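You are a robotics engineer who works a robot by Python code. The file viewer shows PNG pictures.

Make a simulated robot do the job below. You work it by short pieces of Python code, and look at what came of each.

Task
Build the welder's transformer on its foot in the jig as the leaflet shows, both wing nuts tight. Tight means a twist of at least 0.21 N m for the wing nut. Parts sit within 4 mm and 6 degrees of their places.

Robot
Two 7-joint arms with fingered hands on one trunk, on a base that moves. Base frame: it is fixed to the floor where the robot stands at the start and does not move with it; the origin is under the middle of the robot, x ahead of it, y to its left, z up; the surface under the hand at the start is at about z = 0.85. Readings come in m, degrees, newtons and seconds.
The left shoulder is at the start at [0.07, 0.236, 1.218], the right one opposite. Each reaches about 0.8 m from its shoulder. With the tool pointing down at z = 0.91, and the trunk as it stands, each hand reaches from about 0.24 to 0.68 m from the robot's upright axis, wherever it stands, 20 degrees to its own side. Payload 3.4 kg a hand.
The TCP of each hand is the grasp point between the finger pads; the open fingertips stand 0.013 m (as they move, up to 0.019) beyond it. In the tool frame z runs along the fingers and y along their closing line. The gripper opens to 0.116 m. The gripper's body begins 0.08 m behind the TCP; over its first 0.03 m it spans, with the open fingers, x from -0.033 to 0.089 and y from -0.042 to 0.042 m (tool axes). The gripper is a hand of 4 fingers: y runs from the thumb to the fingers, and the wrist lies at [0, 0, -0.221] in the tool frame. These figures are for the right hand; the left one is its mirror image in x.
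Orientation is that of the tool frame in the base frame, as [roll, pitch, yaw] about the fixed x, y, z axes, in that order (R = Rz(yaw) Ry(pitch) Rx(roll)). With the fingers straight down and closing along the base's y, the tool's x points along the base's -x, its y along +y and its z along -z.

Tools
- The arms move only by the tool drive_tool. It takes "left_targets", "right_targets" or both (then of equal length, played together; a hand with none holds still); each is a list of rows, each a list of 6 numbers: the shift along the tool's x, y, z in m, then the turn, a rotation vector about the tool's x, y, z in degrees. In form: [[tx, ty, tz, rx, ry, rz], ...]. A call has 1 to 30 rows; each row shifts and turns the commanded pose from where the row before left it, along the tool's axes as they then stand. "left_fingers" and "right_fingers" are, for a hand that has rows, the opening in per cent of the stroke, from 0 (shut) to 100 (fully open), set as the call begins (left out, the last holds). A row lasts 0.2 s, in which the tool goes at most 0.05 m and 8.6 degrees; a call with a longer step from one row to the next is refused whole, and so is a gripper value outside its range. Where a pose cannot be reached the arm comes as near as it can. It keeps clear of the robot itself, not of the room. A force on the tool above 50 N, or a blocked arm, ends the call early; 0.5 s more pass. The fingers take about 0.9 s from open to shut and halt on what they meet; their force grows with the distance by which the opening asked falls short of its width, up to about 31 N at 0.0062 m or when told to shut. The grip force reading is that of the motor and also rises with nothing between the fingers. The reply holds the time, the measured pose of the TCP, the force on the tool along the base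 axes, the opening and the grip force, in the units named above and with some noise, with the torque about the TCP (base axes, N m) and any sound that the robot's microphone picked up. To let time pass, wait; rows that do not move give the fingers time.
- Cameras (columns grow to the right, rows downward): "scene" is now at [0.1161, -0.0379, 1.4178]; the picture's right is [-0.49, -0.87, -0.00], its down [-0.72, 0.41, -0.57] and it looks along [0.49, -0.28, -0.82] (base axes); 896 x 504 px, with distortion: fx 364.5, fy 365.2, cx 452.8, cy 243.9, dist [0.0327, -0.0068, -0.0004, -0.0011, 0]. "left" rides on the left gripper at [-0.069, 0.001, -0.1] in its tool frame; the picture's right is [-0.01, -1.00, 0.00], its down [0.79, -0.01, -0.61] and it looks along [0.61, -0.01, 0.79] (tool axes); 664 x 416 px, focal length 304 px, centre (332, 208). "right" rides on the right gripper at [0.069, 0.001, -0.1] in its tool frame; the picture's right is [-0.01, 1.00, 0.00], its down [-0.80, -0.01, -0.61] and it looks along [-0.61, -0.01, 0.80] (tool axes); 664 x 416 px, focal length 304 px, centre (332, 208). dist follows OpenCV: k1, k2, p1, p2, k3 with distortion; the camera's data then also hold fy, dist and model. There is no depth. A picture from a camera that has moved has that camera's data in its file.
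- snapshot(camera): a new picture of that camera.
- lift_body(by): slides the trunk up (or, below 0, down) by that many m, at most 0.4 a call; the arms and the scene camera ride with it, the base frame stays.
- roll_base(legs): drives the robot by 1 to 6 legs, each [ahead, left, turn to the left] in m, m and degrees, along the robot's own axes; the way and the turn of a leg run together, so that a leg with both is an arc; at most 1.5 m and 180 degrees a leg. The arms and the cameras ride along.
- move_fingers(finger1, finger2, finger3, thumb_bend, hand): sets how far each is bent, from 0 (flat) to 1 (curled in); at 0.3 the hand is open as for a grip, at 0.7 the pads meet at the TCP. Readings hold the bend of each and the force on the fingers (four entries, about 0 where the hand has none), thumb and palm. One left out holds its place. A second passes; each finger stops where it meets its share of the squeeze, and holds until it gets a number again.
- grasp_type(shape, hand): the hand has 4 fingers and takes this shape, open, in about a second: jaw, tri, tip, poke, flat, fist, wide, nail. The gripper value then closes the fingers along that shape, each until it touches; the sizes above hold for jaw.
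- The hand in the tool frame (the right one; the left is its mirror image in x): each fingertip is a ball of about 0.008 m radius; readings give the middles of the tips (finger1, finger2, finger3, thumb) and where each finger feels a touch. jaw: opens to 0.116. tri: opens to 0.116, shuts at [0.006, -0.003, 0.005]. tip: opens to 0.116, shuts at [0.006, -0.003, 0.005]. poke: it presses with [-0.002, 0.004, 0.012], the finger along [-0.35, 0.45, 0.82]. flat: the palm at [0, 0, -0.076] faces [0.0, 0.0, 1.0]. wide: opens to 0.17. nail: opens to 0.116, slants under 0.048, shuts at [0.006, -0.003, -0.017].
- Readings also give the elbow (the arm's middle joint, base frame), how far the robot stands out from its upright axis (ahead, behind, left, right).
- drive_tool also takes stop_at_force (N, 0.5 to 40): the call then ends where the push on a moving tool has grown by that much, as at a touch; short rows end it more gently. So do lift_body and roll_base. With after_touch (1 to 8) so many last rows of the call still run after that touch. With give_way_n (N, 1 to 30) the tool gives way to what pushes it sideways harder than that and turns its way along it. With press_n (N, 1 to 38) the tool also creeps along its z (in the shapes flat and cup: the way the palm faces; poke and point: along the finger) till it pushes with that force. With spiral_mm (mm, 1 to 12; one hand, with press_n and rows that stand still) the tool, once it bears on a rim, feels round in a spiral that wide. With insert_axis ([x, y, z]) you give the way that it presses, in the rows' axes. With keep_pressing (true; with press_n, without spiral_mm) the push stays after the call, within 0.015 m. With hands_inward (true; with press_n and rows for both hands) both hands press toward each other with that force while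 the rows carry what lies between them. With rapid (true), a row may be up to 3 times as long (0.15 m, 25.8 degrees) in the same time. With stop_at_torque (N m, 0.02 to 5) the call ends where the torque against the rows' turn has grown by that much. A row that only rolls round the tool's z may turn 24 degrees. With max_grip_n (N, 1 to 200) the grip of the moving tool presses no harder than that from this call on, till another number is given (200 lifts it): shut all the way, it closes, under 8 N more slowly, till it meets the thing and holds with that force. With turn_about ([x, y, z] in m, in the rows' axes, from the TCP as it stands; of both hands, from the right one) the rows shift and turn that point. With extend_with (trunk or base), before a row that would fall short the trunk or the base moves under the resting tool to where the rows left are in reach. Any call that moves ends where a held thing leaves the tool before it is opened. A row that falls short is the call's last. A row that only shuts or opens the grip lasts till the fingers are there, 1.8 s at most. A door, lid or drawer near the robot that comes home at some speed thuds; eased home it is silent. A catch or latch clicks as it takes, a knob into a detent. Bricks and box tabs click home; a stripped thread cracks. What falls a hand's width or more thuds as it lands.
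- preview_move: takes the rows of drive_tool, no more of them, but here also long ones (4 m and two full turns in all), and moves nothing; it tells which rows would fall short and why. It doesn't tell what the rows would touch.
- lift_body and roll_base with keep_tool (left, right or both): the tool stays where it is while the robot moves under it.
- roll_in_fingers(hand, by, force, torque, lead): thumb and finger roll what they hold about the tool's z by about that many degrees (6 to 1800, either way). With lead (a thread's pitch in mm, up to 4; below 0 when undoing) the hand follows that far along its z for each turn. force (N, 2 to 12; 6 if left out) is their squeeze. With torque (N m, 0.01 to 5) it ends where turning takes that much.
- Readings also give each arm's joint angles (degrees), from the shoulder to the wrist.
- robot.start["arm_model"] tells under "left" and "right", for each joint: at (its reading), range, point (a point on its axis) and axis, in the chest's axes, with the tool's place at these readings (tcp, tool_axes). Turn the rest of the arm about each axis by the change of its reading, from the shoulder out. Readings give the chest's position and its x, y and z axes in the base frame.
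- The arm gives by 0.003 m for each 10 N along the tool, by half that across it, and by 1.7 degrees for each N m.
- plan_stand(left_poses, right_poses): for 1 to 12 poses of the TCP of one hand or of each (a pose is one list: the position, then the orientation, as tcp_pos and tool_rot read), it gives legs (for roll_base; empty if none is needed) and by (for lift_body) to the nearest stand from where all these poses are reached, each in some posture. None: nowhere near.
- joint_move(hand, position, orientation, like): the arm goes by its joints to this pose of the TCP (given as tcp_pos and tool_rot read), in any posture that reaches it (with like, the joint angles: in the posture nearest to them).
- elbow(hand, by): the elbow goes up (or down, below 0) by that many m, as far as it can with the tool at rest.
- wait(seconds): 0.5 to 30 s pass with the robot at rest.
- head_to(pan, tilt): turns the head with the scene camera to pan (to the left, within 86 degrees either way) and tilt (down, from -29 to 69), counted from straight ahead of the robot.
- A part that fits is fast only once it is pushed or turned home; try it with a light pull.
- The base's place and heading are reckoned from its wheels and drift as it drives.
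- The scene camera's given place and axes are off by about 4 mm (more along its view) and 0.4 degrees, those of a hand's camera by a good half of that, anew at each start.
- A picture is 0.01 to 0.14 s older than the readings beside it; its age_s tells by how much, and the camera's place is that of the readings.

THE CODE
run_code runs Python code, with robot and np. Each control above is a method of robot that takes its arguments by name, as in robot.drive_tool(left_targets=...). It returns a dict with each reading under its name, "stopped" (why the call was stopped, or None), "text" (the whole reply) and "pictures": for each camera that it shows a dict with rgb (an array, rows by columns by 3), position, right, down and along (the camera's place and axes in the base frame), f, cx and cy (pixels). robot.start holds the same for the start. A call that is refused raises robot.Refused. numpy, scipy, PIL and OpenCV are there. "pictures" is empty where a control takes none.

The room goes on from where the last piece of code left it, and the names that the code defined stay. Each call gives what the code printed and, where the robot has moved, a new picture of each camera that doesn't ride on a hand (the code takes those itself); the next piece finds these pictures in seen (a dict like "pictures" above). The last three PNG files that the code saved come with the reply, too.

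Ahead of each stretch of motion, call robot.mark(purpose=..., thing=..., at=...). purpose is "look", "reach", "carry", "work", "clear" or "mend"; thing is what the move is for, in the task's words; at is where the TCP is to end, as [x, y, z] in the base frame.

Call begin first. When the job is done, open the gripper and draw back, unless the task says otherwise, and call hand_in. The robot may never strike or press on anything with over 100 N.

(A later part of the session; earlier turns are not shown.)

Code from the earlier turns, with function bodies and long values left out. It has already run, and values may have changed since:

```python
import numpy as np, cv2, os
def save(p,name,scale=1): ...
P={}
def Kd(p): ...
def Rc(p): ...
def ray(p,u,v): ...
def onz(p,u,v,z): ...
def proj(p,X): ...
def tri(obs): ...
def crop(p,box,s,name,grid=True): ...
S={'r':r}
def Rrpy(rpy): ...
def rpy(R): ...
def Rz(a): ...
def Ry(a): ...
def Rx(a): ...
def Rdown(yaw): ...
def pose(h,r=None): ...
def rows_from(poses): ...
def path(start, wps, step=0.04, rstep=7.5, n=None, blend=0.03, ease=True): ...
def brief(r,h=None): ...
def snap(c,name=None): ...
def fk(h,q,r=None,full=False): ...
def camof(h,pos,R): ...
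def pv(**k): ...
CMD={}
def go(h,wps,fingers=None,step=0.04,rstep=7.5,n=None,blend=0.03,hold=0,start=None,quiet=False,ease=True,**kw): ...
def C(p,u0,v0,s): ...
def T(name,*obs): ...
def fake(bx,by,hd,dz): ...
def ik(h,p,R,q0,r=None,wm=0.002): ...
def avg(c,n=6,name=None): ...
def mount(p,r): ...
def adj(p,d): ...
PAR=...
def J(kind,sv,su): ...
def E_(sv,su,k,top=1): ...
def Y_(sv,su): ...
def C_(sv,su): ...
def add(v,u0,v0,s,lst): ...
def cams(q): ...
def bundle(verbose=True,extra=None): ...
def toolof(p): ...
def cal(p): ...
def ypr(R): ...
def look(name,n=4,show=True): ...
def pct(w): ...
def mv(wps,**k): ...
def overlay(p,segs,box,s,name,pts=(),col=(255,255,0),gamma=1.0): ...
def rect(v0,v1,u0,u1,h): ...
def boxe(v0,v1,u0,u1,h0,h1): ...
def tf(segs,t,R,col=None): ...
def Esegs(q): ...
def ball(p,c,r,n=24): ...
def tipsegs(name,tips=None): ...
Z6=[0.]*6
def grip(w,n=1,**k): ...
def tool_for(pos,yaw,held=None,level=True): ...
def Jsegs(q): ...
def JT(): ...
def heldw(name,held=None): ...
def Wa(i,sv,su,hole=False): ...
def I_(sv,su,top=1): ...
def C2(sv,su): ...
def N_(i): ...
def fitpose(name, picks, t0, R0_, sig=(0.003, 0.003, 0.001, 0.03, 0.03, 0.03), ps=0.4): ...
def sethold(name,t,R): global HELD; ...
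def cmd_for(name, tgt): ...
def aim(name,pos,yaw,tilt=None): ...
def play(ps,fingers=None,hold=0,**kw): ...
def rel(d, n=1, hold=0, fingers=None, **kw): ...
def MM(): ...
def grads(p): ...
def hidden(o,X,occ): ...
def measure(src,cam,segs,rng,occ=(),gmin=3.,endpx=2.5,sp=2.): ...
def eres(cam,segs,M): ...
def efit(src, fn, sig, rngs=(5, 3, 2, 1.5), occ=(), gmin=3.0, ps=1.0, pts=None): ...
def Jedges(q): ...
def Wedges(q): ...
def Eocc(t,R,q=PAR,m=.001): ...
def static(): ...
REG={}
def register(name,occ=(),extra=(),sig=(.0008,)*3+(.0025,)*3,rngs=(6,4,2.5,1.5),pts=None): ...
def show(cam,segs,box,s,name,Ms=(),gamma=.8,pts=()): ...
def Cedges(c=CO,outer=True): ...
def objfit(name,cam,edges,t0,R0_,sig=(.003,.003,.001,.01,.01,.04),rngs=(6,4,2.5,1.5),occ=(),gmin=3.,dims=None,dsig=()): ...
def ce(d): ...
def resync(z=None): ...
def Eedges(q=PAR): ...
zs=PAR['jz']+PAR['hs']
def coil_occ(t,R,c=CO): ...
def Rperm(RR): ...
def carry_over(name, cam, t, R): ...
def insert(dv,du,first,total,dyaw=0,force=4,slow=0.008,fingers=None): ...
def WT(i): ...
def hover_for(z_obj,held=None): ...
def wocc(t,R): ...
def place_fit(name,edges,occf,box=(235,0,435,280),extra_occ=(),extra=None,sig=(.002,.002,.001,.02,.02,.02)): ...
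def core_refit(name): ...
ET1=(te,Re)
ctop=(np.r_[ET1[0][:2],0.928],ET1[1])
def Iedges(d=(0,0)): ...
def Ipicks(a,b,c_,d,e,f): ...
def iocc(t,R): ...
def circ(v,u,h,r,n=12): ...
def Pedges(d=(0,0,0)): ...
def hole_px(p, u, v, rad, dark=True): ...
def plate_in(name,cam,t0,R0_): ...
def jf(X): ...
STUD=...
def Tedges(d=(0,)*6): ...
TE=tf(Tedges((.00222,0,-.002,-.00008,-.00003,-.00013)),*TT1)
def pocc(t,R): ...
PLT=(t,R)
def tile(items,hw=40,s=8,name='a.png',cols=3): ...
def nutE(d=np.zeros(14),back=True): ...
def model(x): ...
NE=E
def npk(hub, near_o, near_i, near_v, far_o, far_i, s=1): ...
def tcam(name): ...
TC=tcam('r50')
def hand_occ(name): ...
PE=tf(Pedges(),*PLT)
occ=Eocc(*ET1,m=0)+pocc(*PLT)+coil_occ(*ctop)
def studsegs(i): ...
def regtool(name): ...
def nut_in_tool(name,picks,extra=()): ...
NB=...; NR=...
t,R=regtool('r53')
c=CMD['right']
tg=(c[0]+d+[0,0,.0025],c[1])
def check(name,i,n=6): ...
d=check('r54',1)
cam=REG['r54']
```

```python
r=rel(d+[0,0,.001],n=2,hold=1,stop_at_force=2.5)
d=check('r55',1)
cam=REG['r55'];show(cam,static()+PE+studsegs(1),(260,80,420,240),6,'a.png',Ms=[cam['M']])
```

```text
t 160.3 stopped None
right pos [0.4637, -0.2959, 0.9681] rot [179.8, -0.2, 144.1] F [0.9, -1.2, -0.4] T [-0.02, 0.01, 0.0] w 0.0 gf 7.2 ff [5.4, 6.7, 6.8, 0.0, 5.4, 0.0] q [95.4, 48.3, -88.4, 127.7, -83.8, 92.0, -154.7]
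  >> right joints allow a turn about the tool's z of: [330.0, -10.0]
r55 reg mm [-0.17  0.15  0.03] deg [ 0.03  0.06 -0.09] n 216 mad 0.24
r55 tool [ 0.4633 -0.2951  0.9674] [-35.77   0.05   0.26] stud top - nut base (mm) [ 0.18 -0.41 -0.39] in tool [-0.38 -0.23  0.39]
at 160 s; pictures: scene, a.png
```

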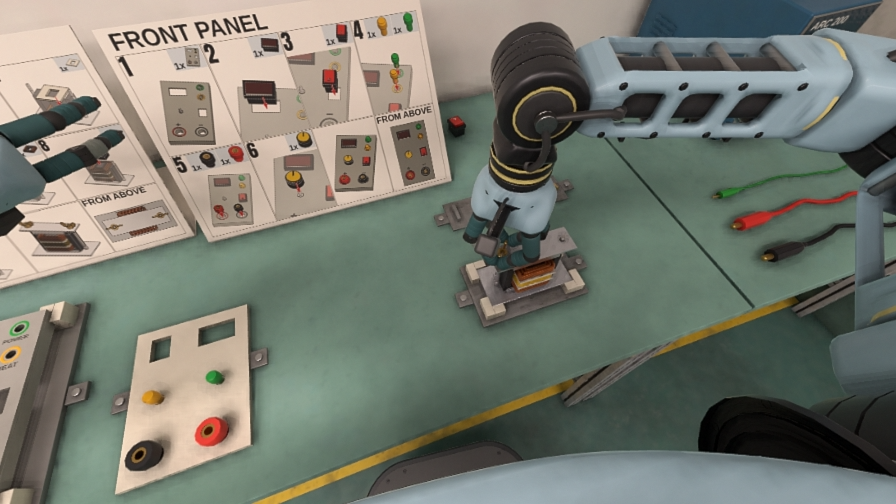

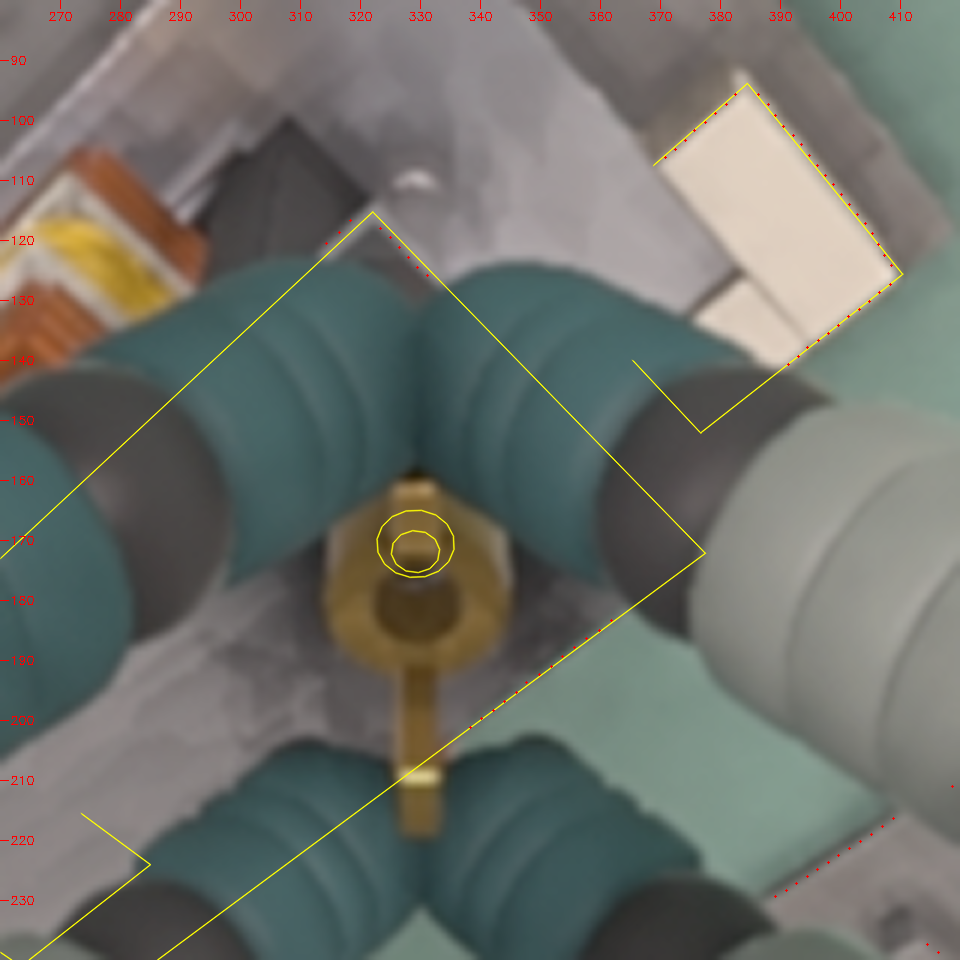

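```python
r=rel([.0001,-.0003,-.004],n=6,stop_at_force=2.0)
def fmean(n=8):
    rs=[robot.snapshot(camera='right') for _ in range(n)]
    return rs
d=check('r56',1); print(r['right_touch'])
crop(P['r56'],(300,150,360,225),12,'a.png')
print(robot.snapshot(camera='right').keys())
```

```text
t 162.1 stopped stopped in row 6 (right hand): the force on the tool changed by as much as was asked; the commanded pose now lies on the row's line, as far along as the tool got
right pos [0.4637, -0.2953, 0.9651] rot [179.8, -0.2, 144.1] F [-0.5, -2.2, -1.0] T [-0.01, 0.0, 0.03] w 0.0009 gf 7.2 ff [4.5, 6.6, 7.4, 0.1, 6.3, 0.1] q [95.0, 48.2, -88.6, 127.7, -84.3, 91.8, -154.7]
  >> right joints allow a turn about the tool's z of: [330.0, -10.0]
  >> stopped in row 6 (right hand): the force on the tool changed by as much as was asked; the commanded pose now lies on the row's line, as far along as the tool got
r56 reg mm [0.39 0.38 0.28] deg [-0.01  0.1  -0.08] n 215 mad 0.26
r56 tool [ 0.4636 -0.2954  0.9646] [-35.74   0.     0.22] stud top - nut base (mm) [-0.12 -0.08  2.38] in tool [ 0.06 -0.13 -2.38]
[[0.0151, 0.0016, 0.005], [-0.0163, 0.0011, 0.0047], [-0.0154, -0.0022, 0.0051], [0.0155, -0.0021, 0.0045]]
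dict_keys(['stopped', 'text', 'taken', 'pictures'])
at 162 s; pictures: scene, a.png
```

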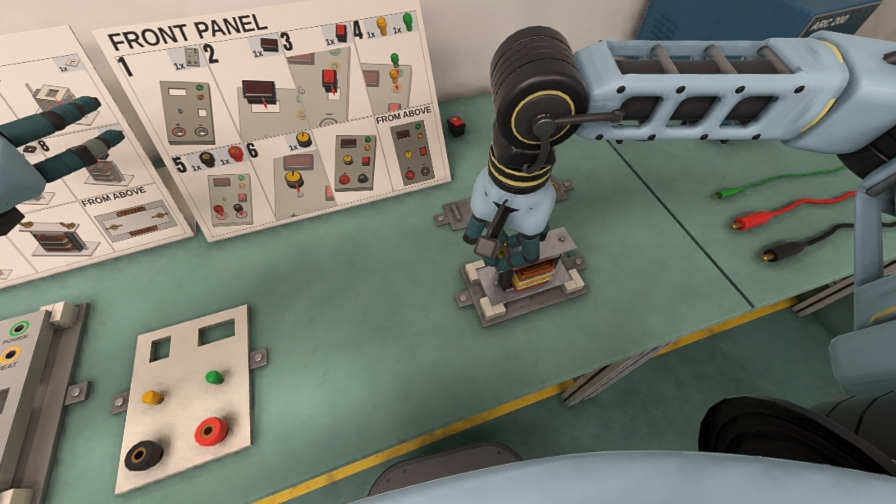

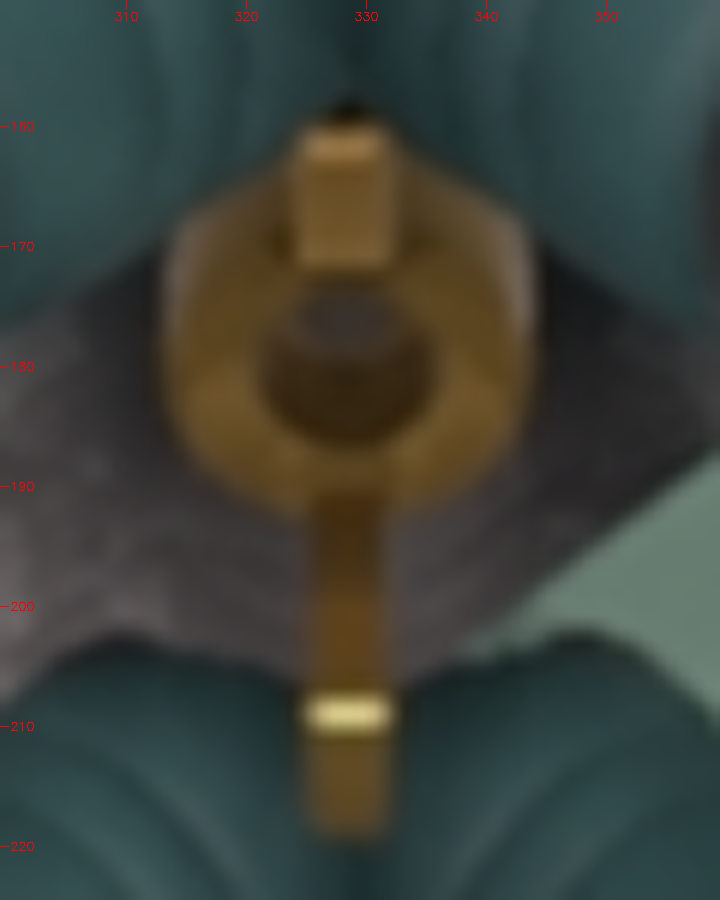

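```python
robot.mark(purpose='work',thing='wing nut',at=[float(STUD[1][0]),float(STUD[1][1]),.960])
def turn(angles,dz=0,d0=(0,0,0),hold=0,fingers=None,**kw):
    # roll about the tool's z (+ is clockwise from above); dz is the sinking over the whole turn; d0 a small shift (base axes) in the first row
    R=CMD['right'][1];tot=float(np.sum(np.abs(angles)))
    rows=[[0.,0.,float(dz*abs(a)/tot),0.,0.,float(a)] for a in angles]
    s=R.T@np.array(d0,float)
    for k in range(3): rows[0][k]+=float(s[k])
    a={'right_targets':rows+[Z6]*hold}
    if fingers is not None: a['right_fingers']=pct(fingers)
    r=robot.drive_tool(**a,**kw);S['r']=r
    Rn=R@Rz(float(np.sum(angles)))
    if r['stopped']:
        Rm=pose('right')[1];Rn=R@Rz(np.degrees(np.arctan2((R.T@Rm)[1,0],(R.T@Rm)[0,0])))
    CMD['right']=(CMD['right'][0]+np.array(d0)+R[:,2]*dz,Rn);brief(r,'right');print('touch',r.get('right_touch'));return r
r=turn([4,8,12]+[15]*19+[8,3],d0=(0,-.0003,0),hold=0,press_n=2,stop_at_torque=.12)
d=check('r57',1)
crop(P['r57'],(300,150,360,225),12,'a.png');save(P['r57'],'b.png',2)
```

```text
t 167.5 stopped None
right pos [0.4624, -0.2967, 0.964] rot [-179.9, -0.2, -176.3] F [-2.4, -0.7, 2.7] T [0.01, 0.01, 0.04] w 0.0008 gf 7.7 ff [5.5, 6.7, 6.4, 0.1, 7.8, 0.0] q [94.6, 48.0, -88.4, 127.4, -84.4, 92.1, 165.5]
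  >> right joints allow a turn about the tool's z of: [0.0, -330.0]
touch [[0.0162, 0.0014, 0.0046], [-0.0164, 0.0022, 0.0051], [-0.016, -0.0005, 0.0051], [0.0165, -0.0021, 0.0049]]
r57 reg mm [-0.07  0.38 -0.58] deg [-0.2   0.12  0.04] n 405 mad 0.16
r57 tool [ 0.4626 -0.2958  0.9639] [ 3.8  -0.    0.12] stud top - nut base (mm) [0.37 0.07 3.08] in tool [-0.38  0.05 -3.08]
at 167 s; pictures: scene, a.png, b.png
```

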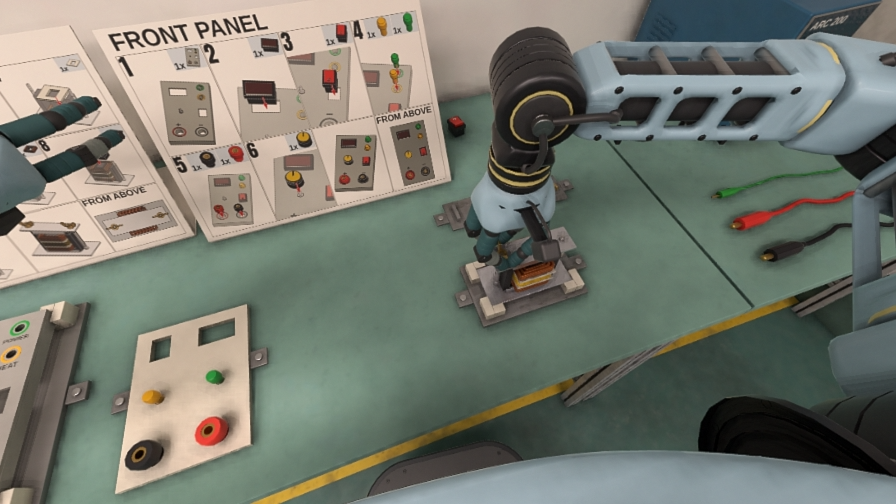

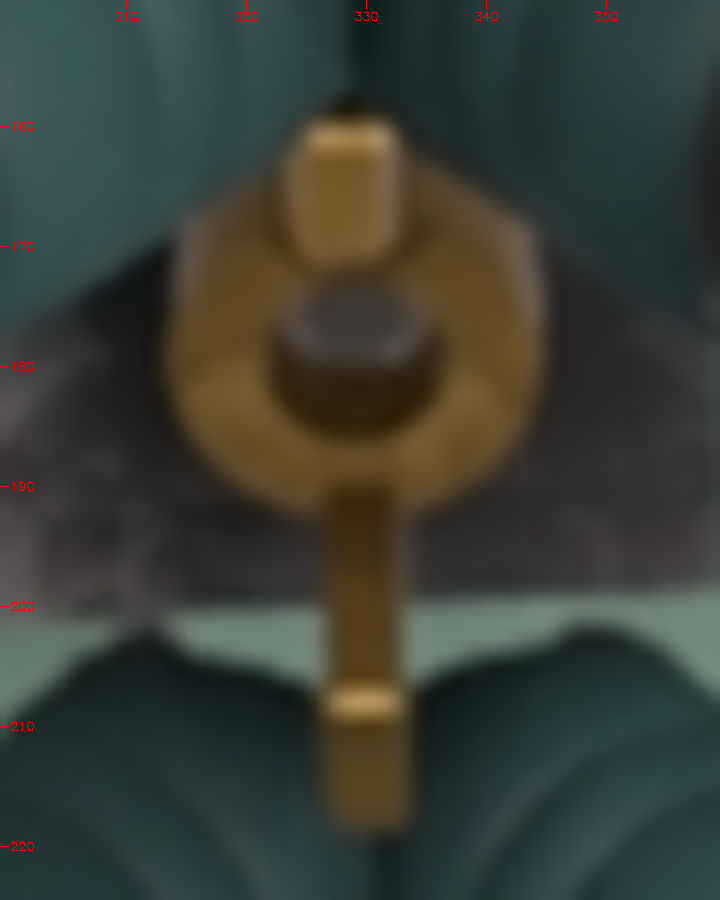

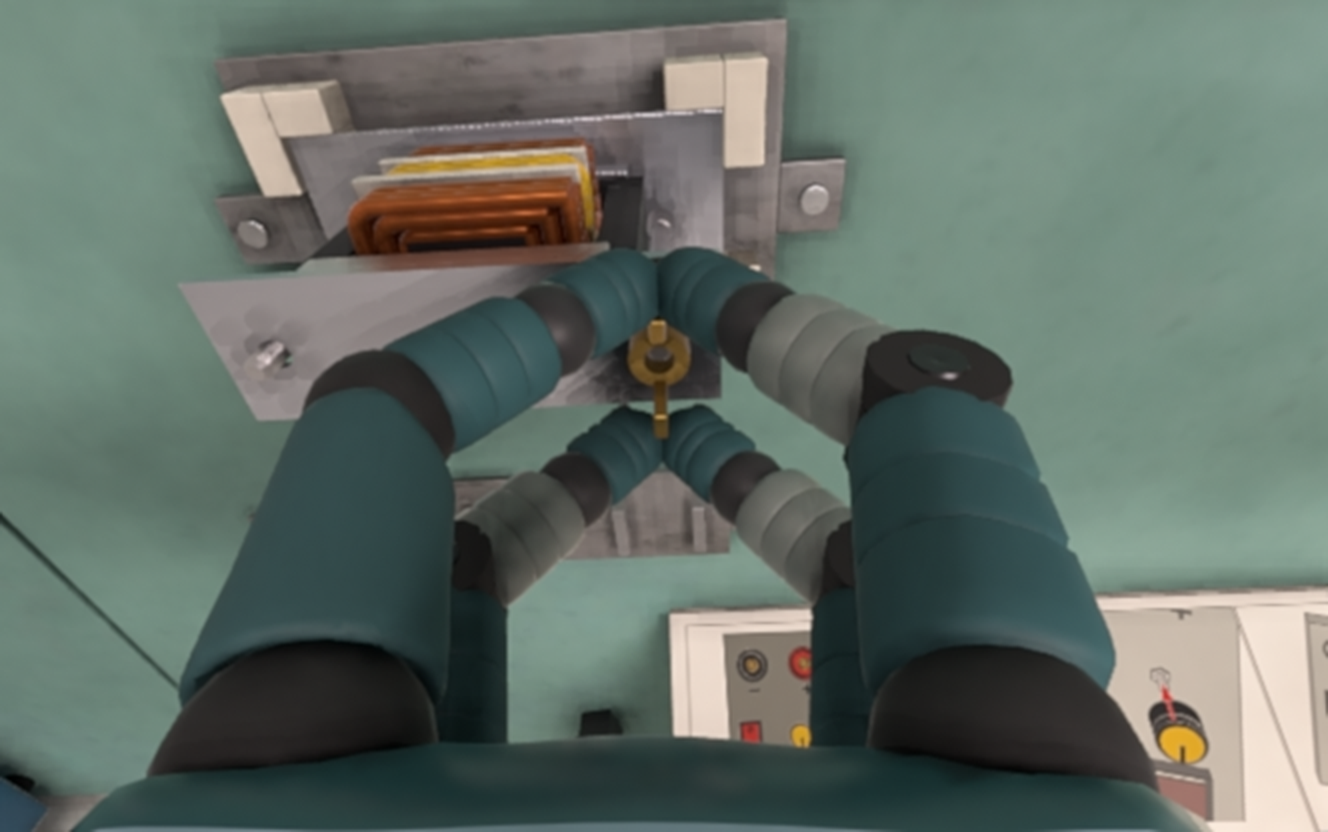

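```python
cam=register('r57',occ=occ,extra=TE)
tP,RP,M,sg=objfit('r57',cam,Pedges(),*PLT,sig=(.002,.002,.0005,.005,.005,.02),rngs=(4,2.5,1.5))
print(regtool('r57')[0].round(4),toolof(P['r57'])[0].round(4))
show(cam,static()+PE+studsegs(0)+studsegs(1),(80,10,400,220),4,'a.png',Ms=[M])
show(cam,studsegs(0),(110,150,165,205),12,'b.png')
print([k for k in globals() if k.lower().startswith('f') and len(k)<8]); print({k:round(v,4) for k,v in PAR.items()})
```

```text
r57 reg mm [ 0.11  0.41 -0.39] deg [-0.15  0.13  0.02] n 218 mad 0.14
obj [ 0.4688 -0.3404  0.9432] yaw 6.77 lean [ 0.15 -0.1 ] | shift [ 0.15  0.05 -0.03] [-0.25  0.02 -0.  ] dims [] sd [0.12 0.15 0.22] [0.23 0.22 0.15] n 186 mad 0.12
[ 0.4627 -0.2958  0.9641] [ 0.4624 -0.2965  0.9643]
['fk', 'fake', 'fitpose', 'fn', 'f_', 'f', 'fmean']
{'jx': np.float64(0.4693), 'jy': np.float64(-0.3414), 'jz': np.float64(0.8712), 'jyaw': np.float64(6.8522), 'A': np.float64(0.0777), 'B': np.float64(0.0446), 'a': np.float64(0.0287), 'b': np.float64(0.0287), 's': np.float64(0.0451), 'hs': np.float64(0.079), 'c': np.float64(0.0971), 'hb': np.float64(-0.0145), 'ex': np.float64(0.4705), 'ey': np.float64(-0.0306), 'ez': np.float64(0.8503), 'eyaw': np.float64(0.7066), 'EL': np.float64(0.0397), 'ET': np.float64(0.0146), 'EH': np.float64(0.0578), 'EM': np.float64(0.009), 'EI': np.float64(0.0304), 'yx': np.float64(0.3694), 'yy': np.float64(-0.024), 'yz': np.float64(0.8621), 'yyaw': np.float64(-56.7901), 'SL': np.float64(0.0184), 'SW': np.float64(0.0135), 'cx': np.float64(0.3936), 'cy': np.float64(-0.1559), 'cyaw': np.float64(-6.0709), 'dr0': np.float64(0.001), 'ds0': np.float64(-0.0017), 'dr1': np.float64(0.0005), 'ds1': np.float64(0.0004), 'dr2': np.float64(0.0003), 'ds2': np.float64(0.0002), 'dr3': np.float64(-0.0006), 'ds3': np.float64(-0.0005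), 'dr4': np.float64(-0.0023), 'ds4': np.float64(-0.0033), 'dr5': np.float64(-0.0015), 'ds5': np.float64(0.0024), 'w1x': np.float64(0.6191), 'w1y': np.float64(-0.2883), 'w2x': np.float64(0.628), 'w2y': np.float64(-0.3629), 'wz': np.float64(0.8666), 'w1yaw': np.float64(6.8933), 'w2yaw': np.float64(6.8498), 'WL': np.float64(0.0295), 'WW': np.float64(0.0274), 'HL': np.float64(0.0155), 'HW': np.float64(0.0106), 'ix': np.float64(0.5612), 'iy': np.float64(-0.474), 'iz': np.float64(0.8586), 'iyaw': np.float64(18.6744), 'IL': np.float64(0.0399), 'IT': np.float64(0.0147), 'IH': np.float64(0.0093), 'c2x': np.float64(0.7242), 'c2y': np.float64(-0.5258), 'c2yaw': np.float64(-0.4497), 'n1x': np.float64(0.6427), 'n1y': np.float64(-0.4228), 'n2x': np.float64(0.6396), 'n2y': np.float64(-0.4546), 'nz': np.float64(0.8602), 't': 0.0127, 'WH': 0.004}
at 167 s; pictures: a.png, b.png
```

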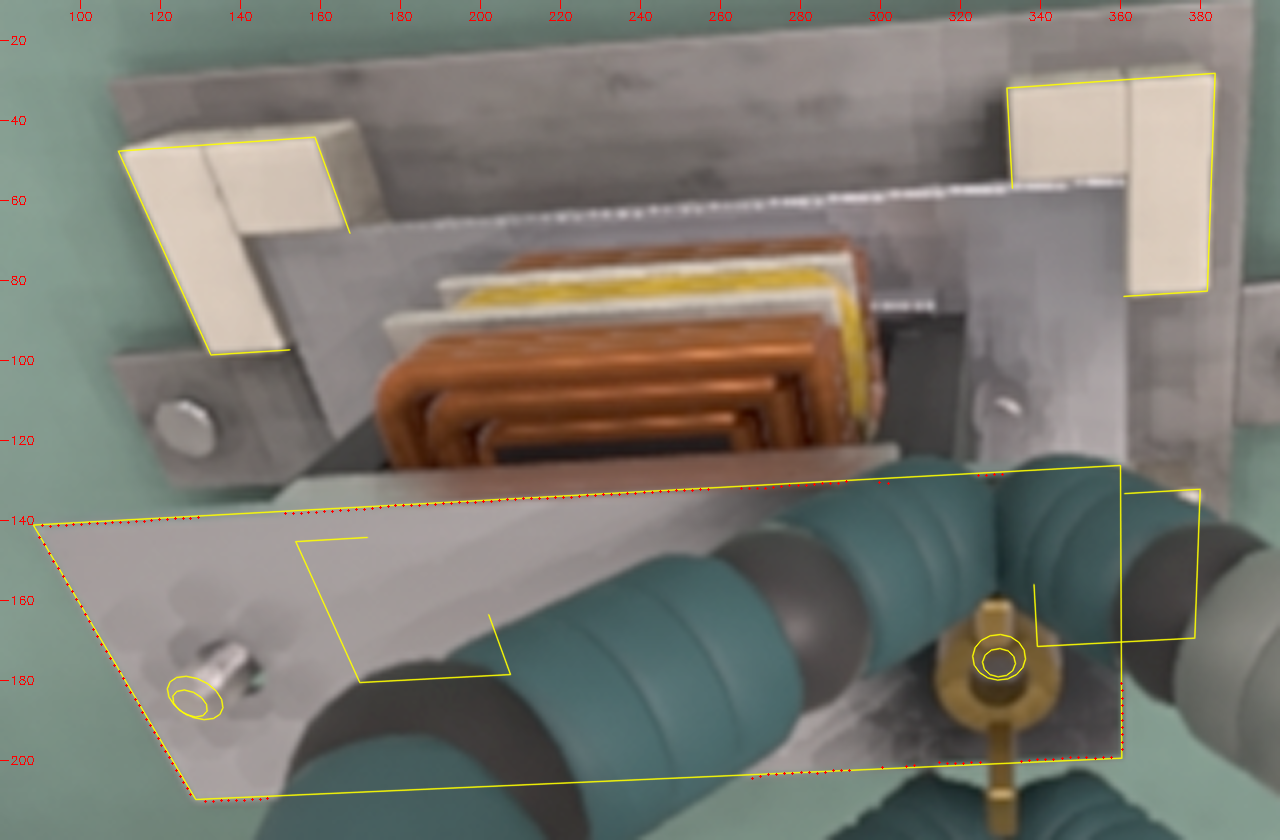

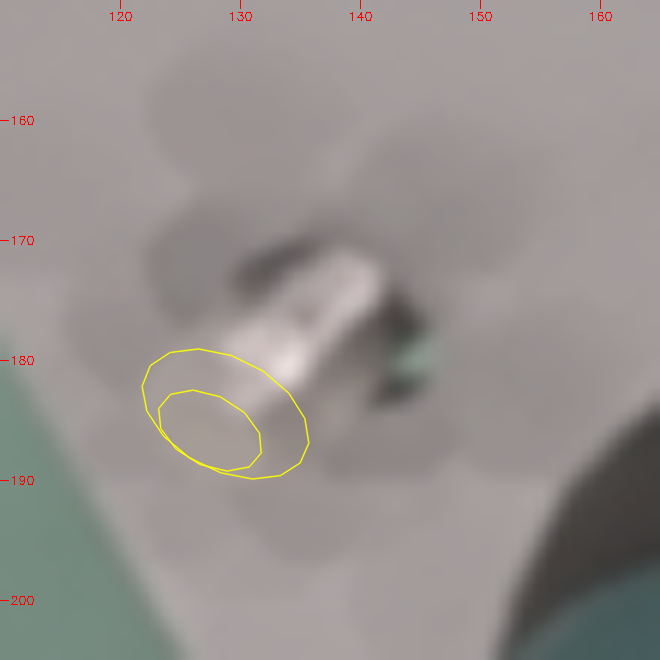

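```python
BACK=[-3,-14]+[-23]*6+[-18,-7]; FWD=[6,16]+[23]*6+[14,6]
print(sum(BACK),sum(FWD))
r=turn(BACK,fingers=.020,d0=(-.0002,0,0))
d=check('r58',1,n=4)
crop(P['r58'],(290,130,370,235),9,'a.png')
```

```text
-180 180
t 170.0 stopped None
right pos [0.4629, -0.2962, 0.9637] rot [180.0, 0.2, 4.0] F [-0.4, 0.2, 0.4] T [0.02, -0.03, 0.0] w 0.0203 gf 0.2 ff [0.0, 0.1, 0.1, 0.0, 0.1, 0.0] q [90.1, 47.7, -84.4, 127.5, -86.5, 94.6, -14.3]
  >> right joints allow a turn about the tool's z of: [180.0, -150.0]
touch None
r58 reg mm [-0.    0.06  0.6 ] deg [-0.14  0.02  0.04] n 366 mad 0.19
r58 tool [ 0.4646 -0.2954  0.9636] [-175.94   -0.25   -0.07] stud top - nut base (mm) [-0.25 -1.32  3.4 ] in tool [-0.36  1.3  -3.39]
at 170 s; pictures: scene, a.png
```

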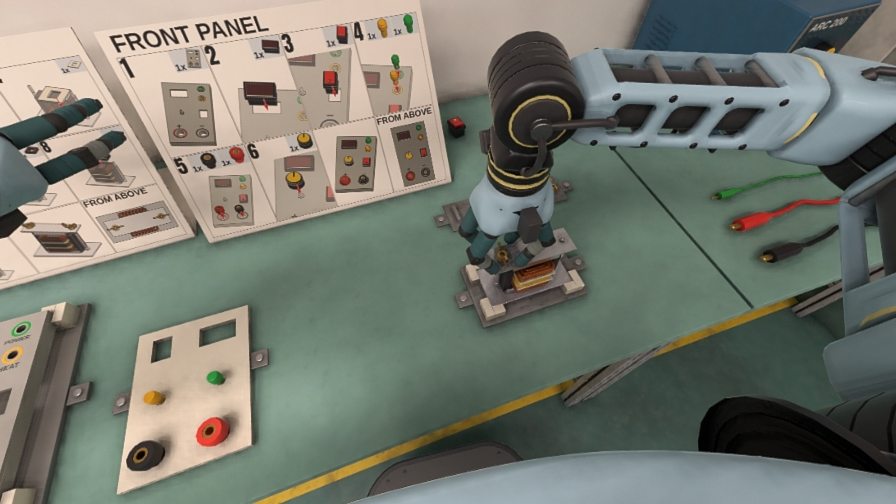

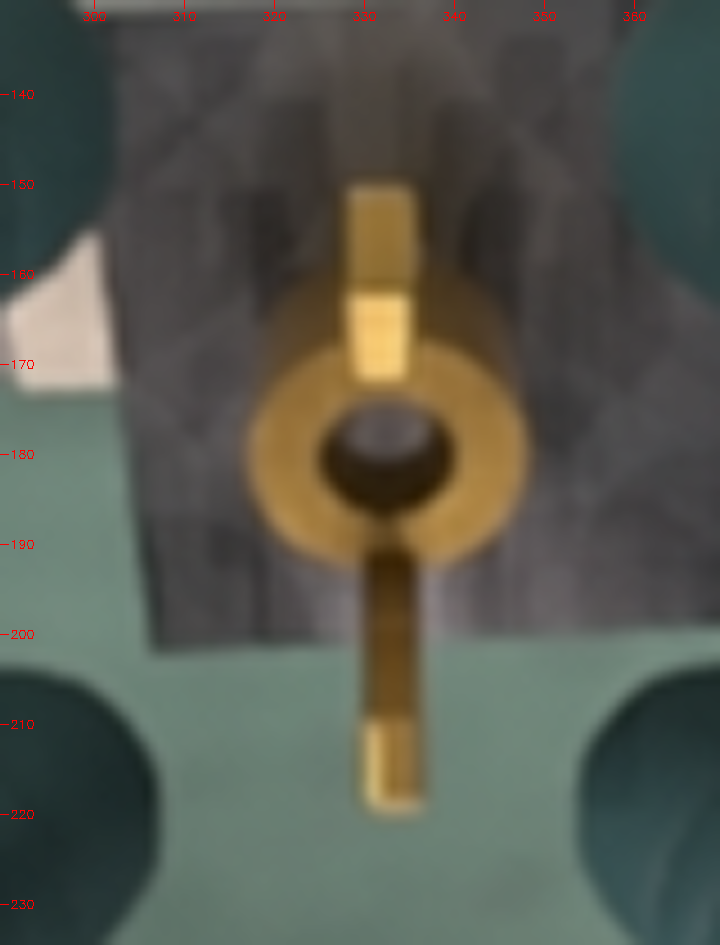

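```python
ECC=np.array([.0002,-.00055,0])
def turn(angles,dz=0,d0=(0,0,0),hold=0,fingers=None,quiet=False,**kw):
    # roll about the nut's axis (+ is clockwise from above); dz: sinking over the whole turn; d0: small shift (tool axes) in the first row
    p,R=CMD['right'];tot=max(float(np.sum(np.abs(angles))),1e-9);rows=[];ps=[(p,R)]
    for k,a in enumerate(angles):
        s=ECC-Rz(a)@ECC+[0,0,dz*abs(a)/tot]+(np.array(d0,float) if k==0 else 0)
        rows.append([*map(float,s),0.,0.,float(a)]);p=p+R@s;R=R@Rz(a);ps.append((p,R))
    a={'right_targets':rows+[Z6]*hold}
    if fingers is not None: a['right_fingers']=pct(fingers)
    r=robot.drive_tool(**a,**kw);S['r']=r
    if r['stopped']:
        import re
        m=re.search(r'row (\d+)',r['stopped']);k=min(int(m.group(1)) if m else len(angles),len(angles));p,R=ps[k]
        D=R.T@pose('right')[1];R=R@Rz(np.degrees(np.arctan2(D[1,0],D[0,0])))
    CMD['right']=(p,R)
    print('t',r['t'],r['stopped'],'pos',r['right_tcp_pos'],'yaw',round(ypr(pose('right')[1])[0],1),'F',r['right_wrist_force'],'T',r['right_wrist_torque'],'gf',r['right_grip_force'],'ff',r['right_finger forces'],'j7',r['right_joint angles'][6])
    known=('t:','left_','right_','trunk travel','robot x','stands out','chest','head pan','right joints allow','stopped in')
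    for l in r['text'].split('\n'):
        if l.strip() and not l.startswith(known): print('  >>',l)
    if r.get('right_touch'): print('   touch',r['right_touch'])
    return r
r=turn([0,0]+FWD,dz=.0005,d0=(-.0002,.0011,0),fingers=0,max_grip_n=9,stop_at_torque=.12)
d=check('r59',1,n=4)
crop(P['r59'],(300,150,360,225),12,'a.png')
```

```text
t 172.9 None pos [0.462, -0.2964, 0.9623] yaw 3.7 F [-2.6, -0.1, -0.1] T [-0.01, 0.01, 0.02] gf 8.6 ff [0.1, 9.7, 5.0, 0.0, 12.3, 0.1] j7 165.4
   touch [None, [-0.0155, 0.0048, 0.0029], [-0.0171, 0.0017, 0.0029], [0.0152, -0.005, 0.0034]]
r59 reg mm [-0.64  1.02  0.63] deg [-0.32  0.09 -0.01] n 389 mad 0.16
r59 tool [ 0.4622 -0.2953  0.9611] [3.88 0.26 0.14] stud top - nut base (mm) [ 0.71 -0.43  5.94] in tool [-0.71 -0.47 -5.94]
at 173 s; pictures: scene, a.png
```

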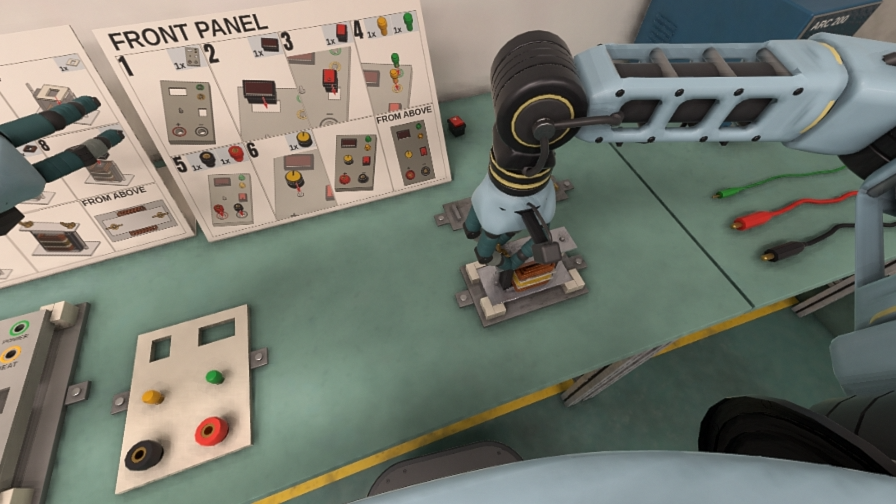

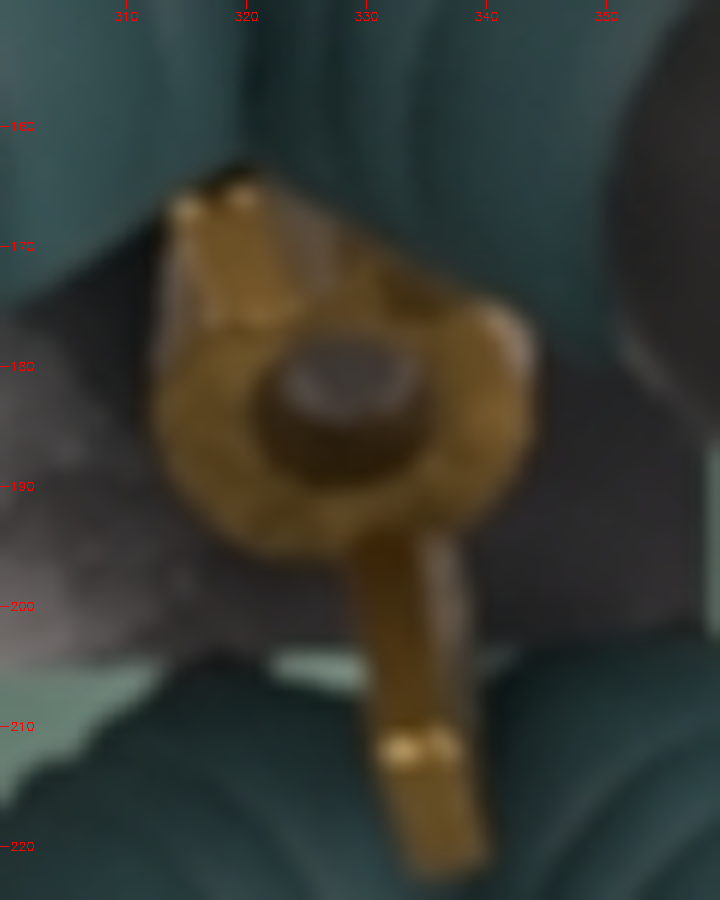

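```python
print(r['text'])
tile([('r57',330,178),('r58',330,178),('r59',330,178)],hw=62,s=4)
tile([('r56',330,180),('r57',330,180),('r58',332,180),('r59',329,184)],hw=18,s=16,name='b.png',cols=2)
```

```text
t: 172.9
left_tcp_pos: [0.6356, 0.1927, 1.0874]
left_tool_rot: [-179.4, 72.8, -172.7]
left_wrist_force: [0.3, -0.2, -0.4]
left_wrist_torque: [0.02, -0.06, 0.02]
left_grip_width: 0.116
left_grip_force: 0.1
left_shape: jaw
left_bend: [0.3, 0.3, 0.3, 0.3]
left_finger forces: [0.1, 0.0, 0.0, 0.0, 0.1, 0.1]
left_fingertips: [[-0.0195, 0.0656, 0.0048], [0.0185, 0.0669, 0.0056], [0.0193, -0.0666, 0.0054], [-0.0184, -0.0664, 0.005]]
left_joint angles: [91.6, 96.8, -91.7, 137.1, -157.4, 49.6, -15.1]
left_elbow: [0.1746, 0.3449, 1.1524]
right_tcp_pos: [0.462, -0.2964, 0.9623]
right_tool_rot: [179.7, -0.1, -176.3]
right_wrist_force: [-2.6, -0.1, -0.1]
right_wrist_torque: [-0.01, 0.01, 0.02]
right_grip_width: 0.001
right_grip_force: 8.6
right_shape: tip
right_bend: [0.73, 0.69, 0.72, 0.72]
right_finger forces: [0.1, 9.7, 5.0, 0.0, 12.3, 0.1]
right_fingertips: [[0.0191, 0.002, 0.0022], [-0.0185, 0.0087, 0.005], [-0.0184, -0.004, 0.0019], [0.0203, -0.0062, 0.0041]]
right_touch: [-, [-0.0155, 0.0048, 0.0029], [-0.0171, 0.0017, 0.0029], [0.0152, -0.005, 0.0034]]
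right_joint angles: [95.2, 48.3, -89.4, 127.7, -84.6, 91.2, 165.4]
right_elbow: [0.3791, -0.589, 1.1708]
right joints allow a turn about the tool's z of: [0.0, -330.0]
trunk travel left (down, up): [-0.662, 0.278]
robot x, y, heading: [0.1042, -0.1698, -0.3]
stands out: [0.557, 0.263, 0.577, 0.481]
chest position: [0.1078, -0.1669, 1.1545]
chest axes: [[1.0, -0.0046, -0.0018], [0.0046, 1.0, -0.0007], [0.0018, 0.0007, 1.0]]
head pan, tilt: [-12.0, 55.9]
at 173 s; pictures: a.png, b.png
```

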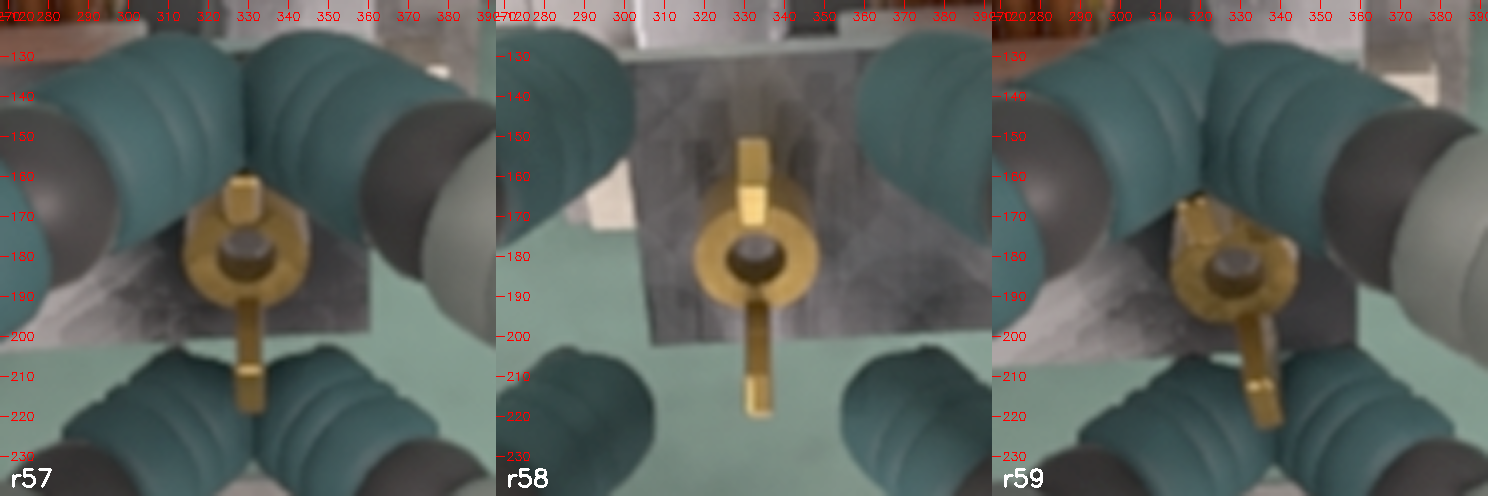

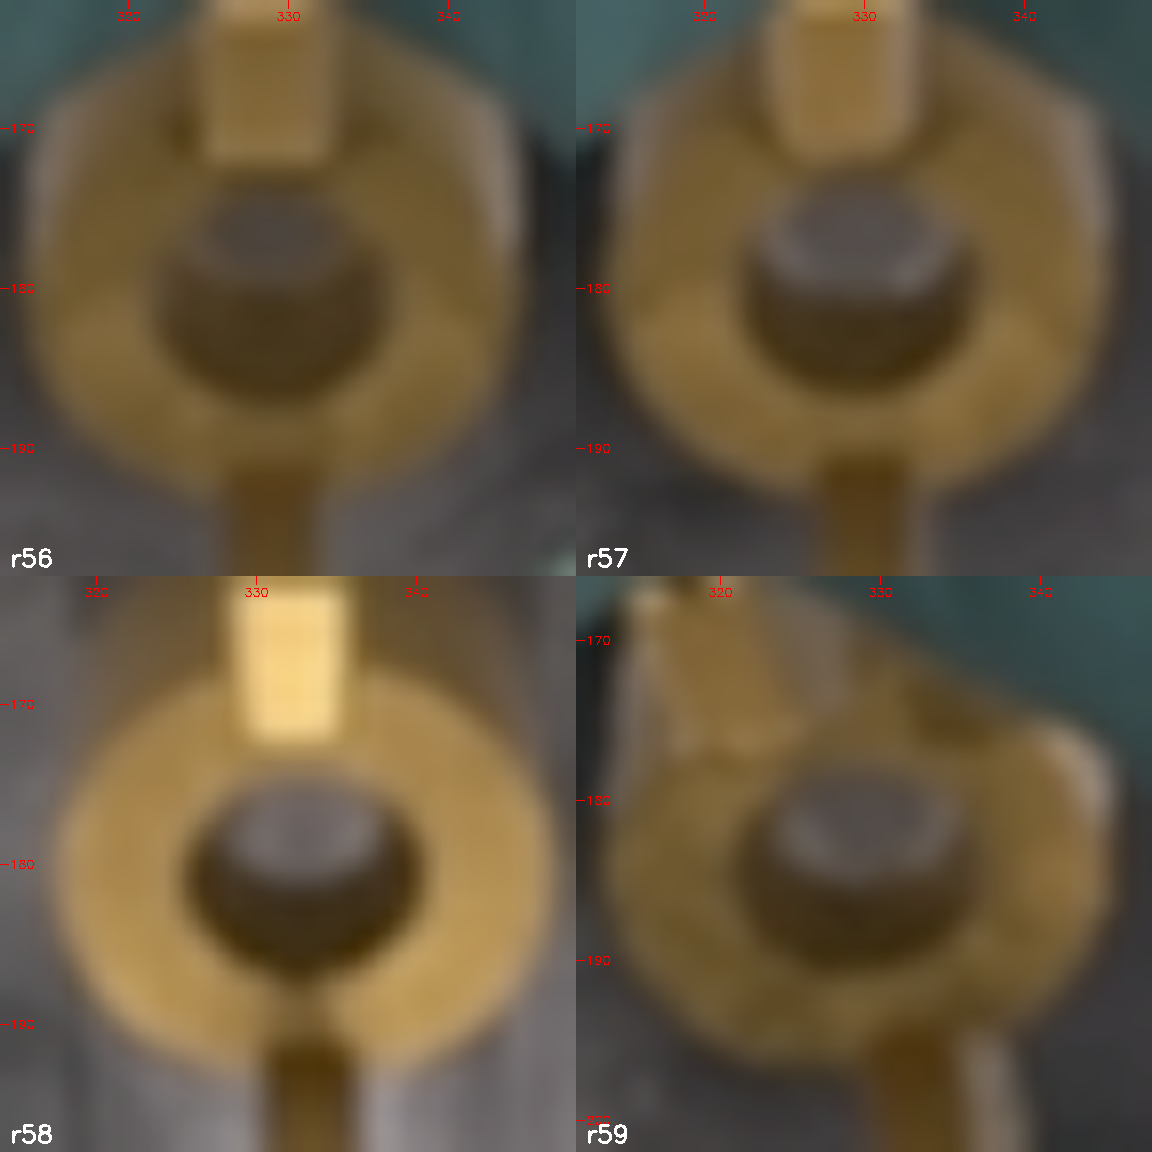

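```python
for nm,(u,v) in (('r56',(328.9,181.1)),('r57',(329.6,180.2)),('r58',(332.9,180.9)),('r59',(328.6,184.4))):
    cam=register(nm,occ=occ,extra=TE+PE,sig=(.002,)*3+(.0015,)*3);t,R=regtool(nm)
    w=ray(cam,u,v);o=np.array(cam['position']);s=((STUD[1]-o)[:2]@w[:2])/(w[:2]@w[:2]);X=o+s*w
    print('   tool',t.round(4),ypr(R),'given',toolof(P[nm])[0].round(4),'hub top on the stud axis',X.round(4))
cam=REG['r59'];show(cam,static()+PE+studsegs(0)+studsegs(1),(80,10,400,220),4,'a.png',Ms=[cam['M']])
```

```text
r56 reg mm [0.46 0.76 0.26] deg [-0.02  0.04 -0.05] n 214 mad 0.28
   tool [ 0.4636 -0.2951  0.9646] [-35.8   -0.01   0.19] given [ 0.4631 -0.2959  0.9643] hub top on the stud axis [ 0.4636 -0.2962  0.9555]
r57 reg mm [ 0.02  0.59 -0.58] deg [-0.17  0.07  0.03] n 407 mad 0.16
   tool [ 0.4627 -0.2957  0.9639] [ 3.77 -0.03  0.06] given [ 0.4624 -0.2965  0.9643] hub top on the stud axis [ 0.4636 -0.2962  0.9536]
r58 reg mm [-0.12  0.01  0.67] deg [-0.08  0.01  0.03] n 365 mad 0.19
   tool [ 0.4646 -0.2954  0.9636] [-175.93   -0.19   -0.05] given [ 0.4648 -0.2954  0.9628] hub top on the stud axis [ 0.4636 -0.2963  0.9539]
r59 reg mm [-0.48  1.25  0.76] deg [-0.24  0.03  0.01] n 386 mad 0.18
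   tool [ 0.4623 -0.2952  0.9611] [3.83 0.19 0.1 ] given [ 0.4623 -0.2966  0.9601] hub top on the stud axis [ 0.4636 -0.2961  0.9536]
at 173 s; pictures: a.png
```

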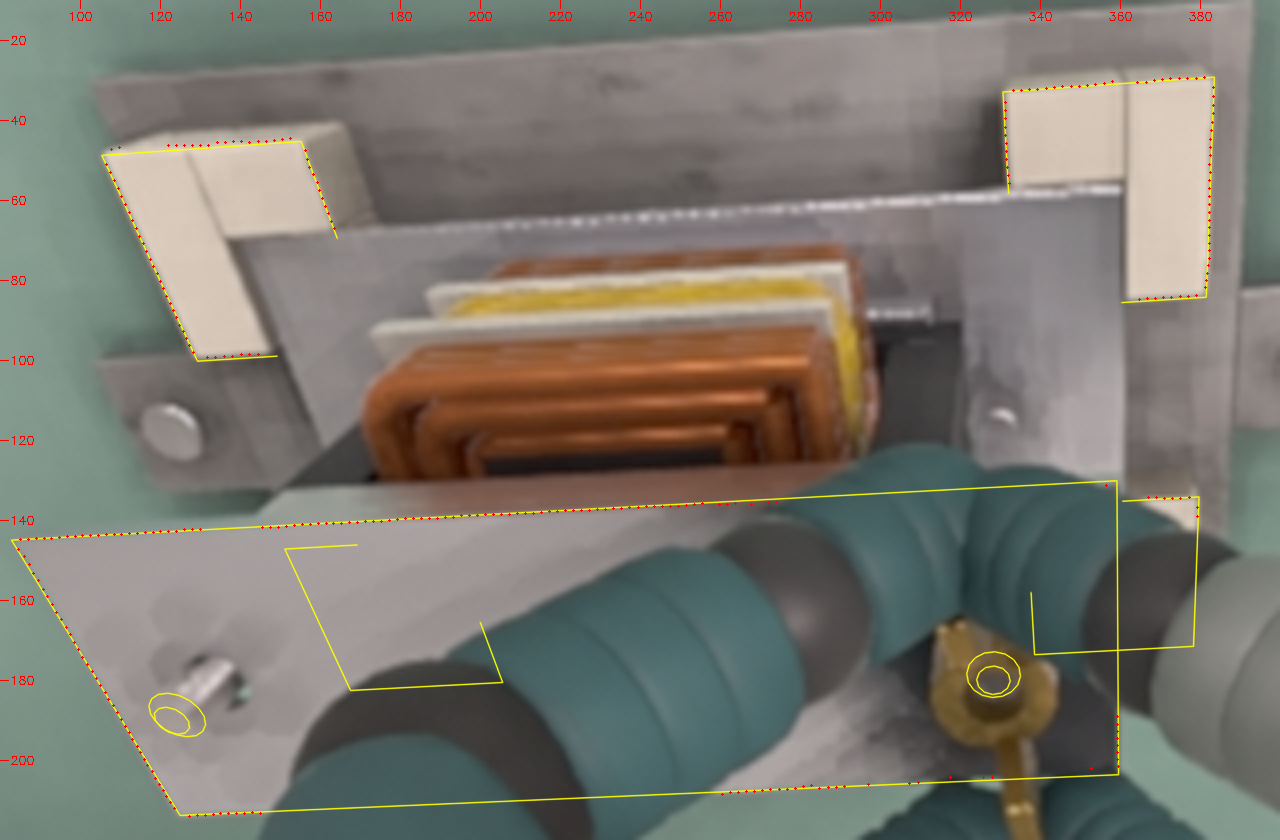

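```python
a=onz(TC,317.8,167.1,-.0014);b=onz(TC,337.3,222.3,-.0014);lag=np.degrees(np.arctan2((a-b)[1],(a-b)[0]));print(a.round(4),b.round(4),lag)
def back(total):
    n=int(np.ceil((total-42)/23.5));return [-3,-14]+[-(total-42)/n]*n+[-18,-7]
def fwd(total,v=20):
    n=int(np.ceil((total-36)/v));return [5,13]+[(total-36)/n]*n+[12,6]
def nutlook(name,i,n=4,s=9):
    p=look(name,n,show=False);cam=register(name,occ=occ,extra=TE+PE,sig=(.002,)*3+(.0015,)*3);t,R=regtool(name)
    print('   tool',t.round(4),ypr(R),'stud axis in tool',(R.T@(STUD[i]-t)*1000).round(2))
    show(cam,studsegs(i),(295,135,365,230),s,'a.png');return cam
r=turn(back(180-lag),fingers=.020,dz=-.0012)
cam=nutlook('r60',1)
```

```text
[ 0.0121 -0.0046 -0.0014] [-0.0146  0.0026 -0.0014] -15.200981183870411
t 176.2 None pos [0.464, -0.2985, 0.9632] yaw -160.7 F [-0.6, -0.5, -0.5] T [0.0, 0.0, -0.01] gf 0.1 ff [0.0, 0.0, 0.0, 0.0, 0.1, 0.0] j7 -29.9
r60 reg mm [0.32 1.34 1.13] deg [-0.07  0.   -0.06] n 245 mad 0.22
   tool [ 0.4642 -0.2972  0.9627] [-160.77   -0.15   -0.18] stud axis in tool [-0.18 -1.16 12.44]
at 176 s; pictures: scene, a.png
```

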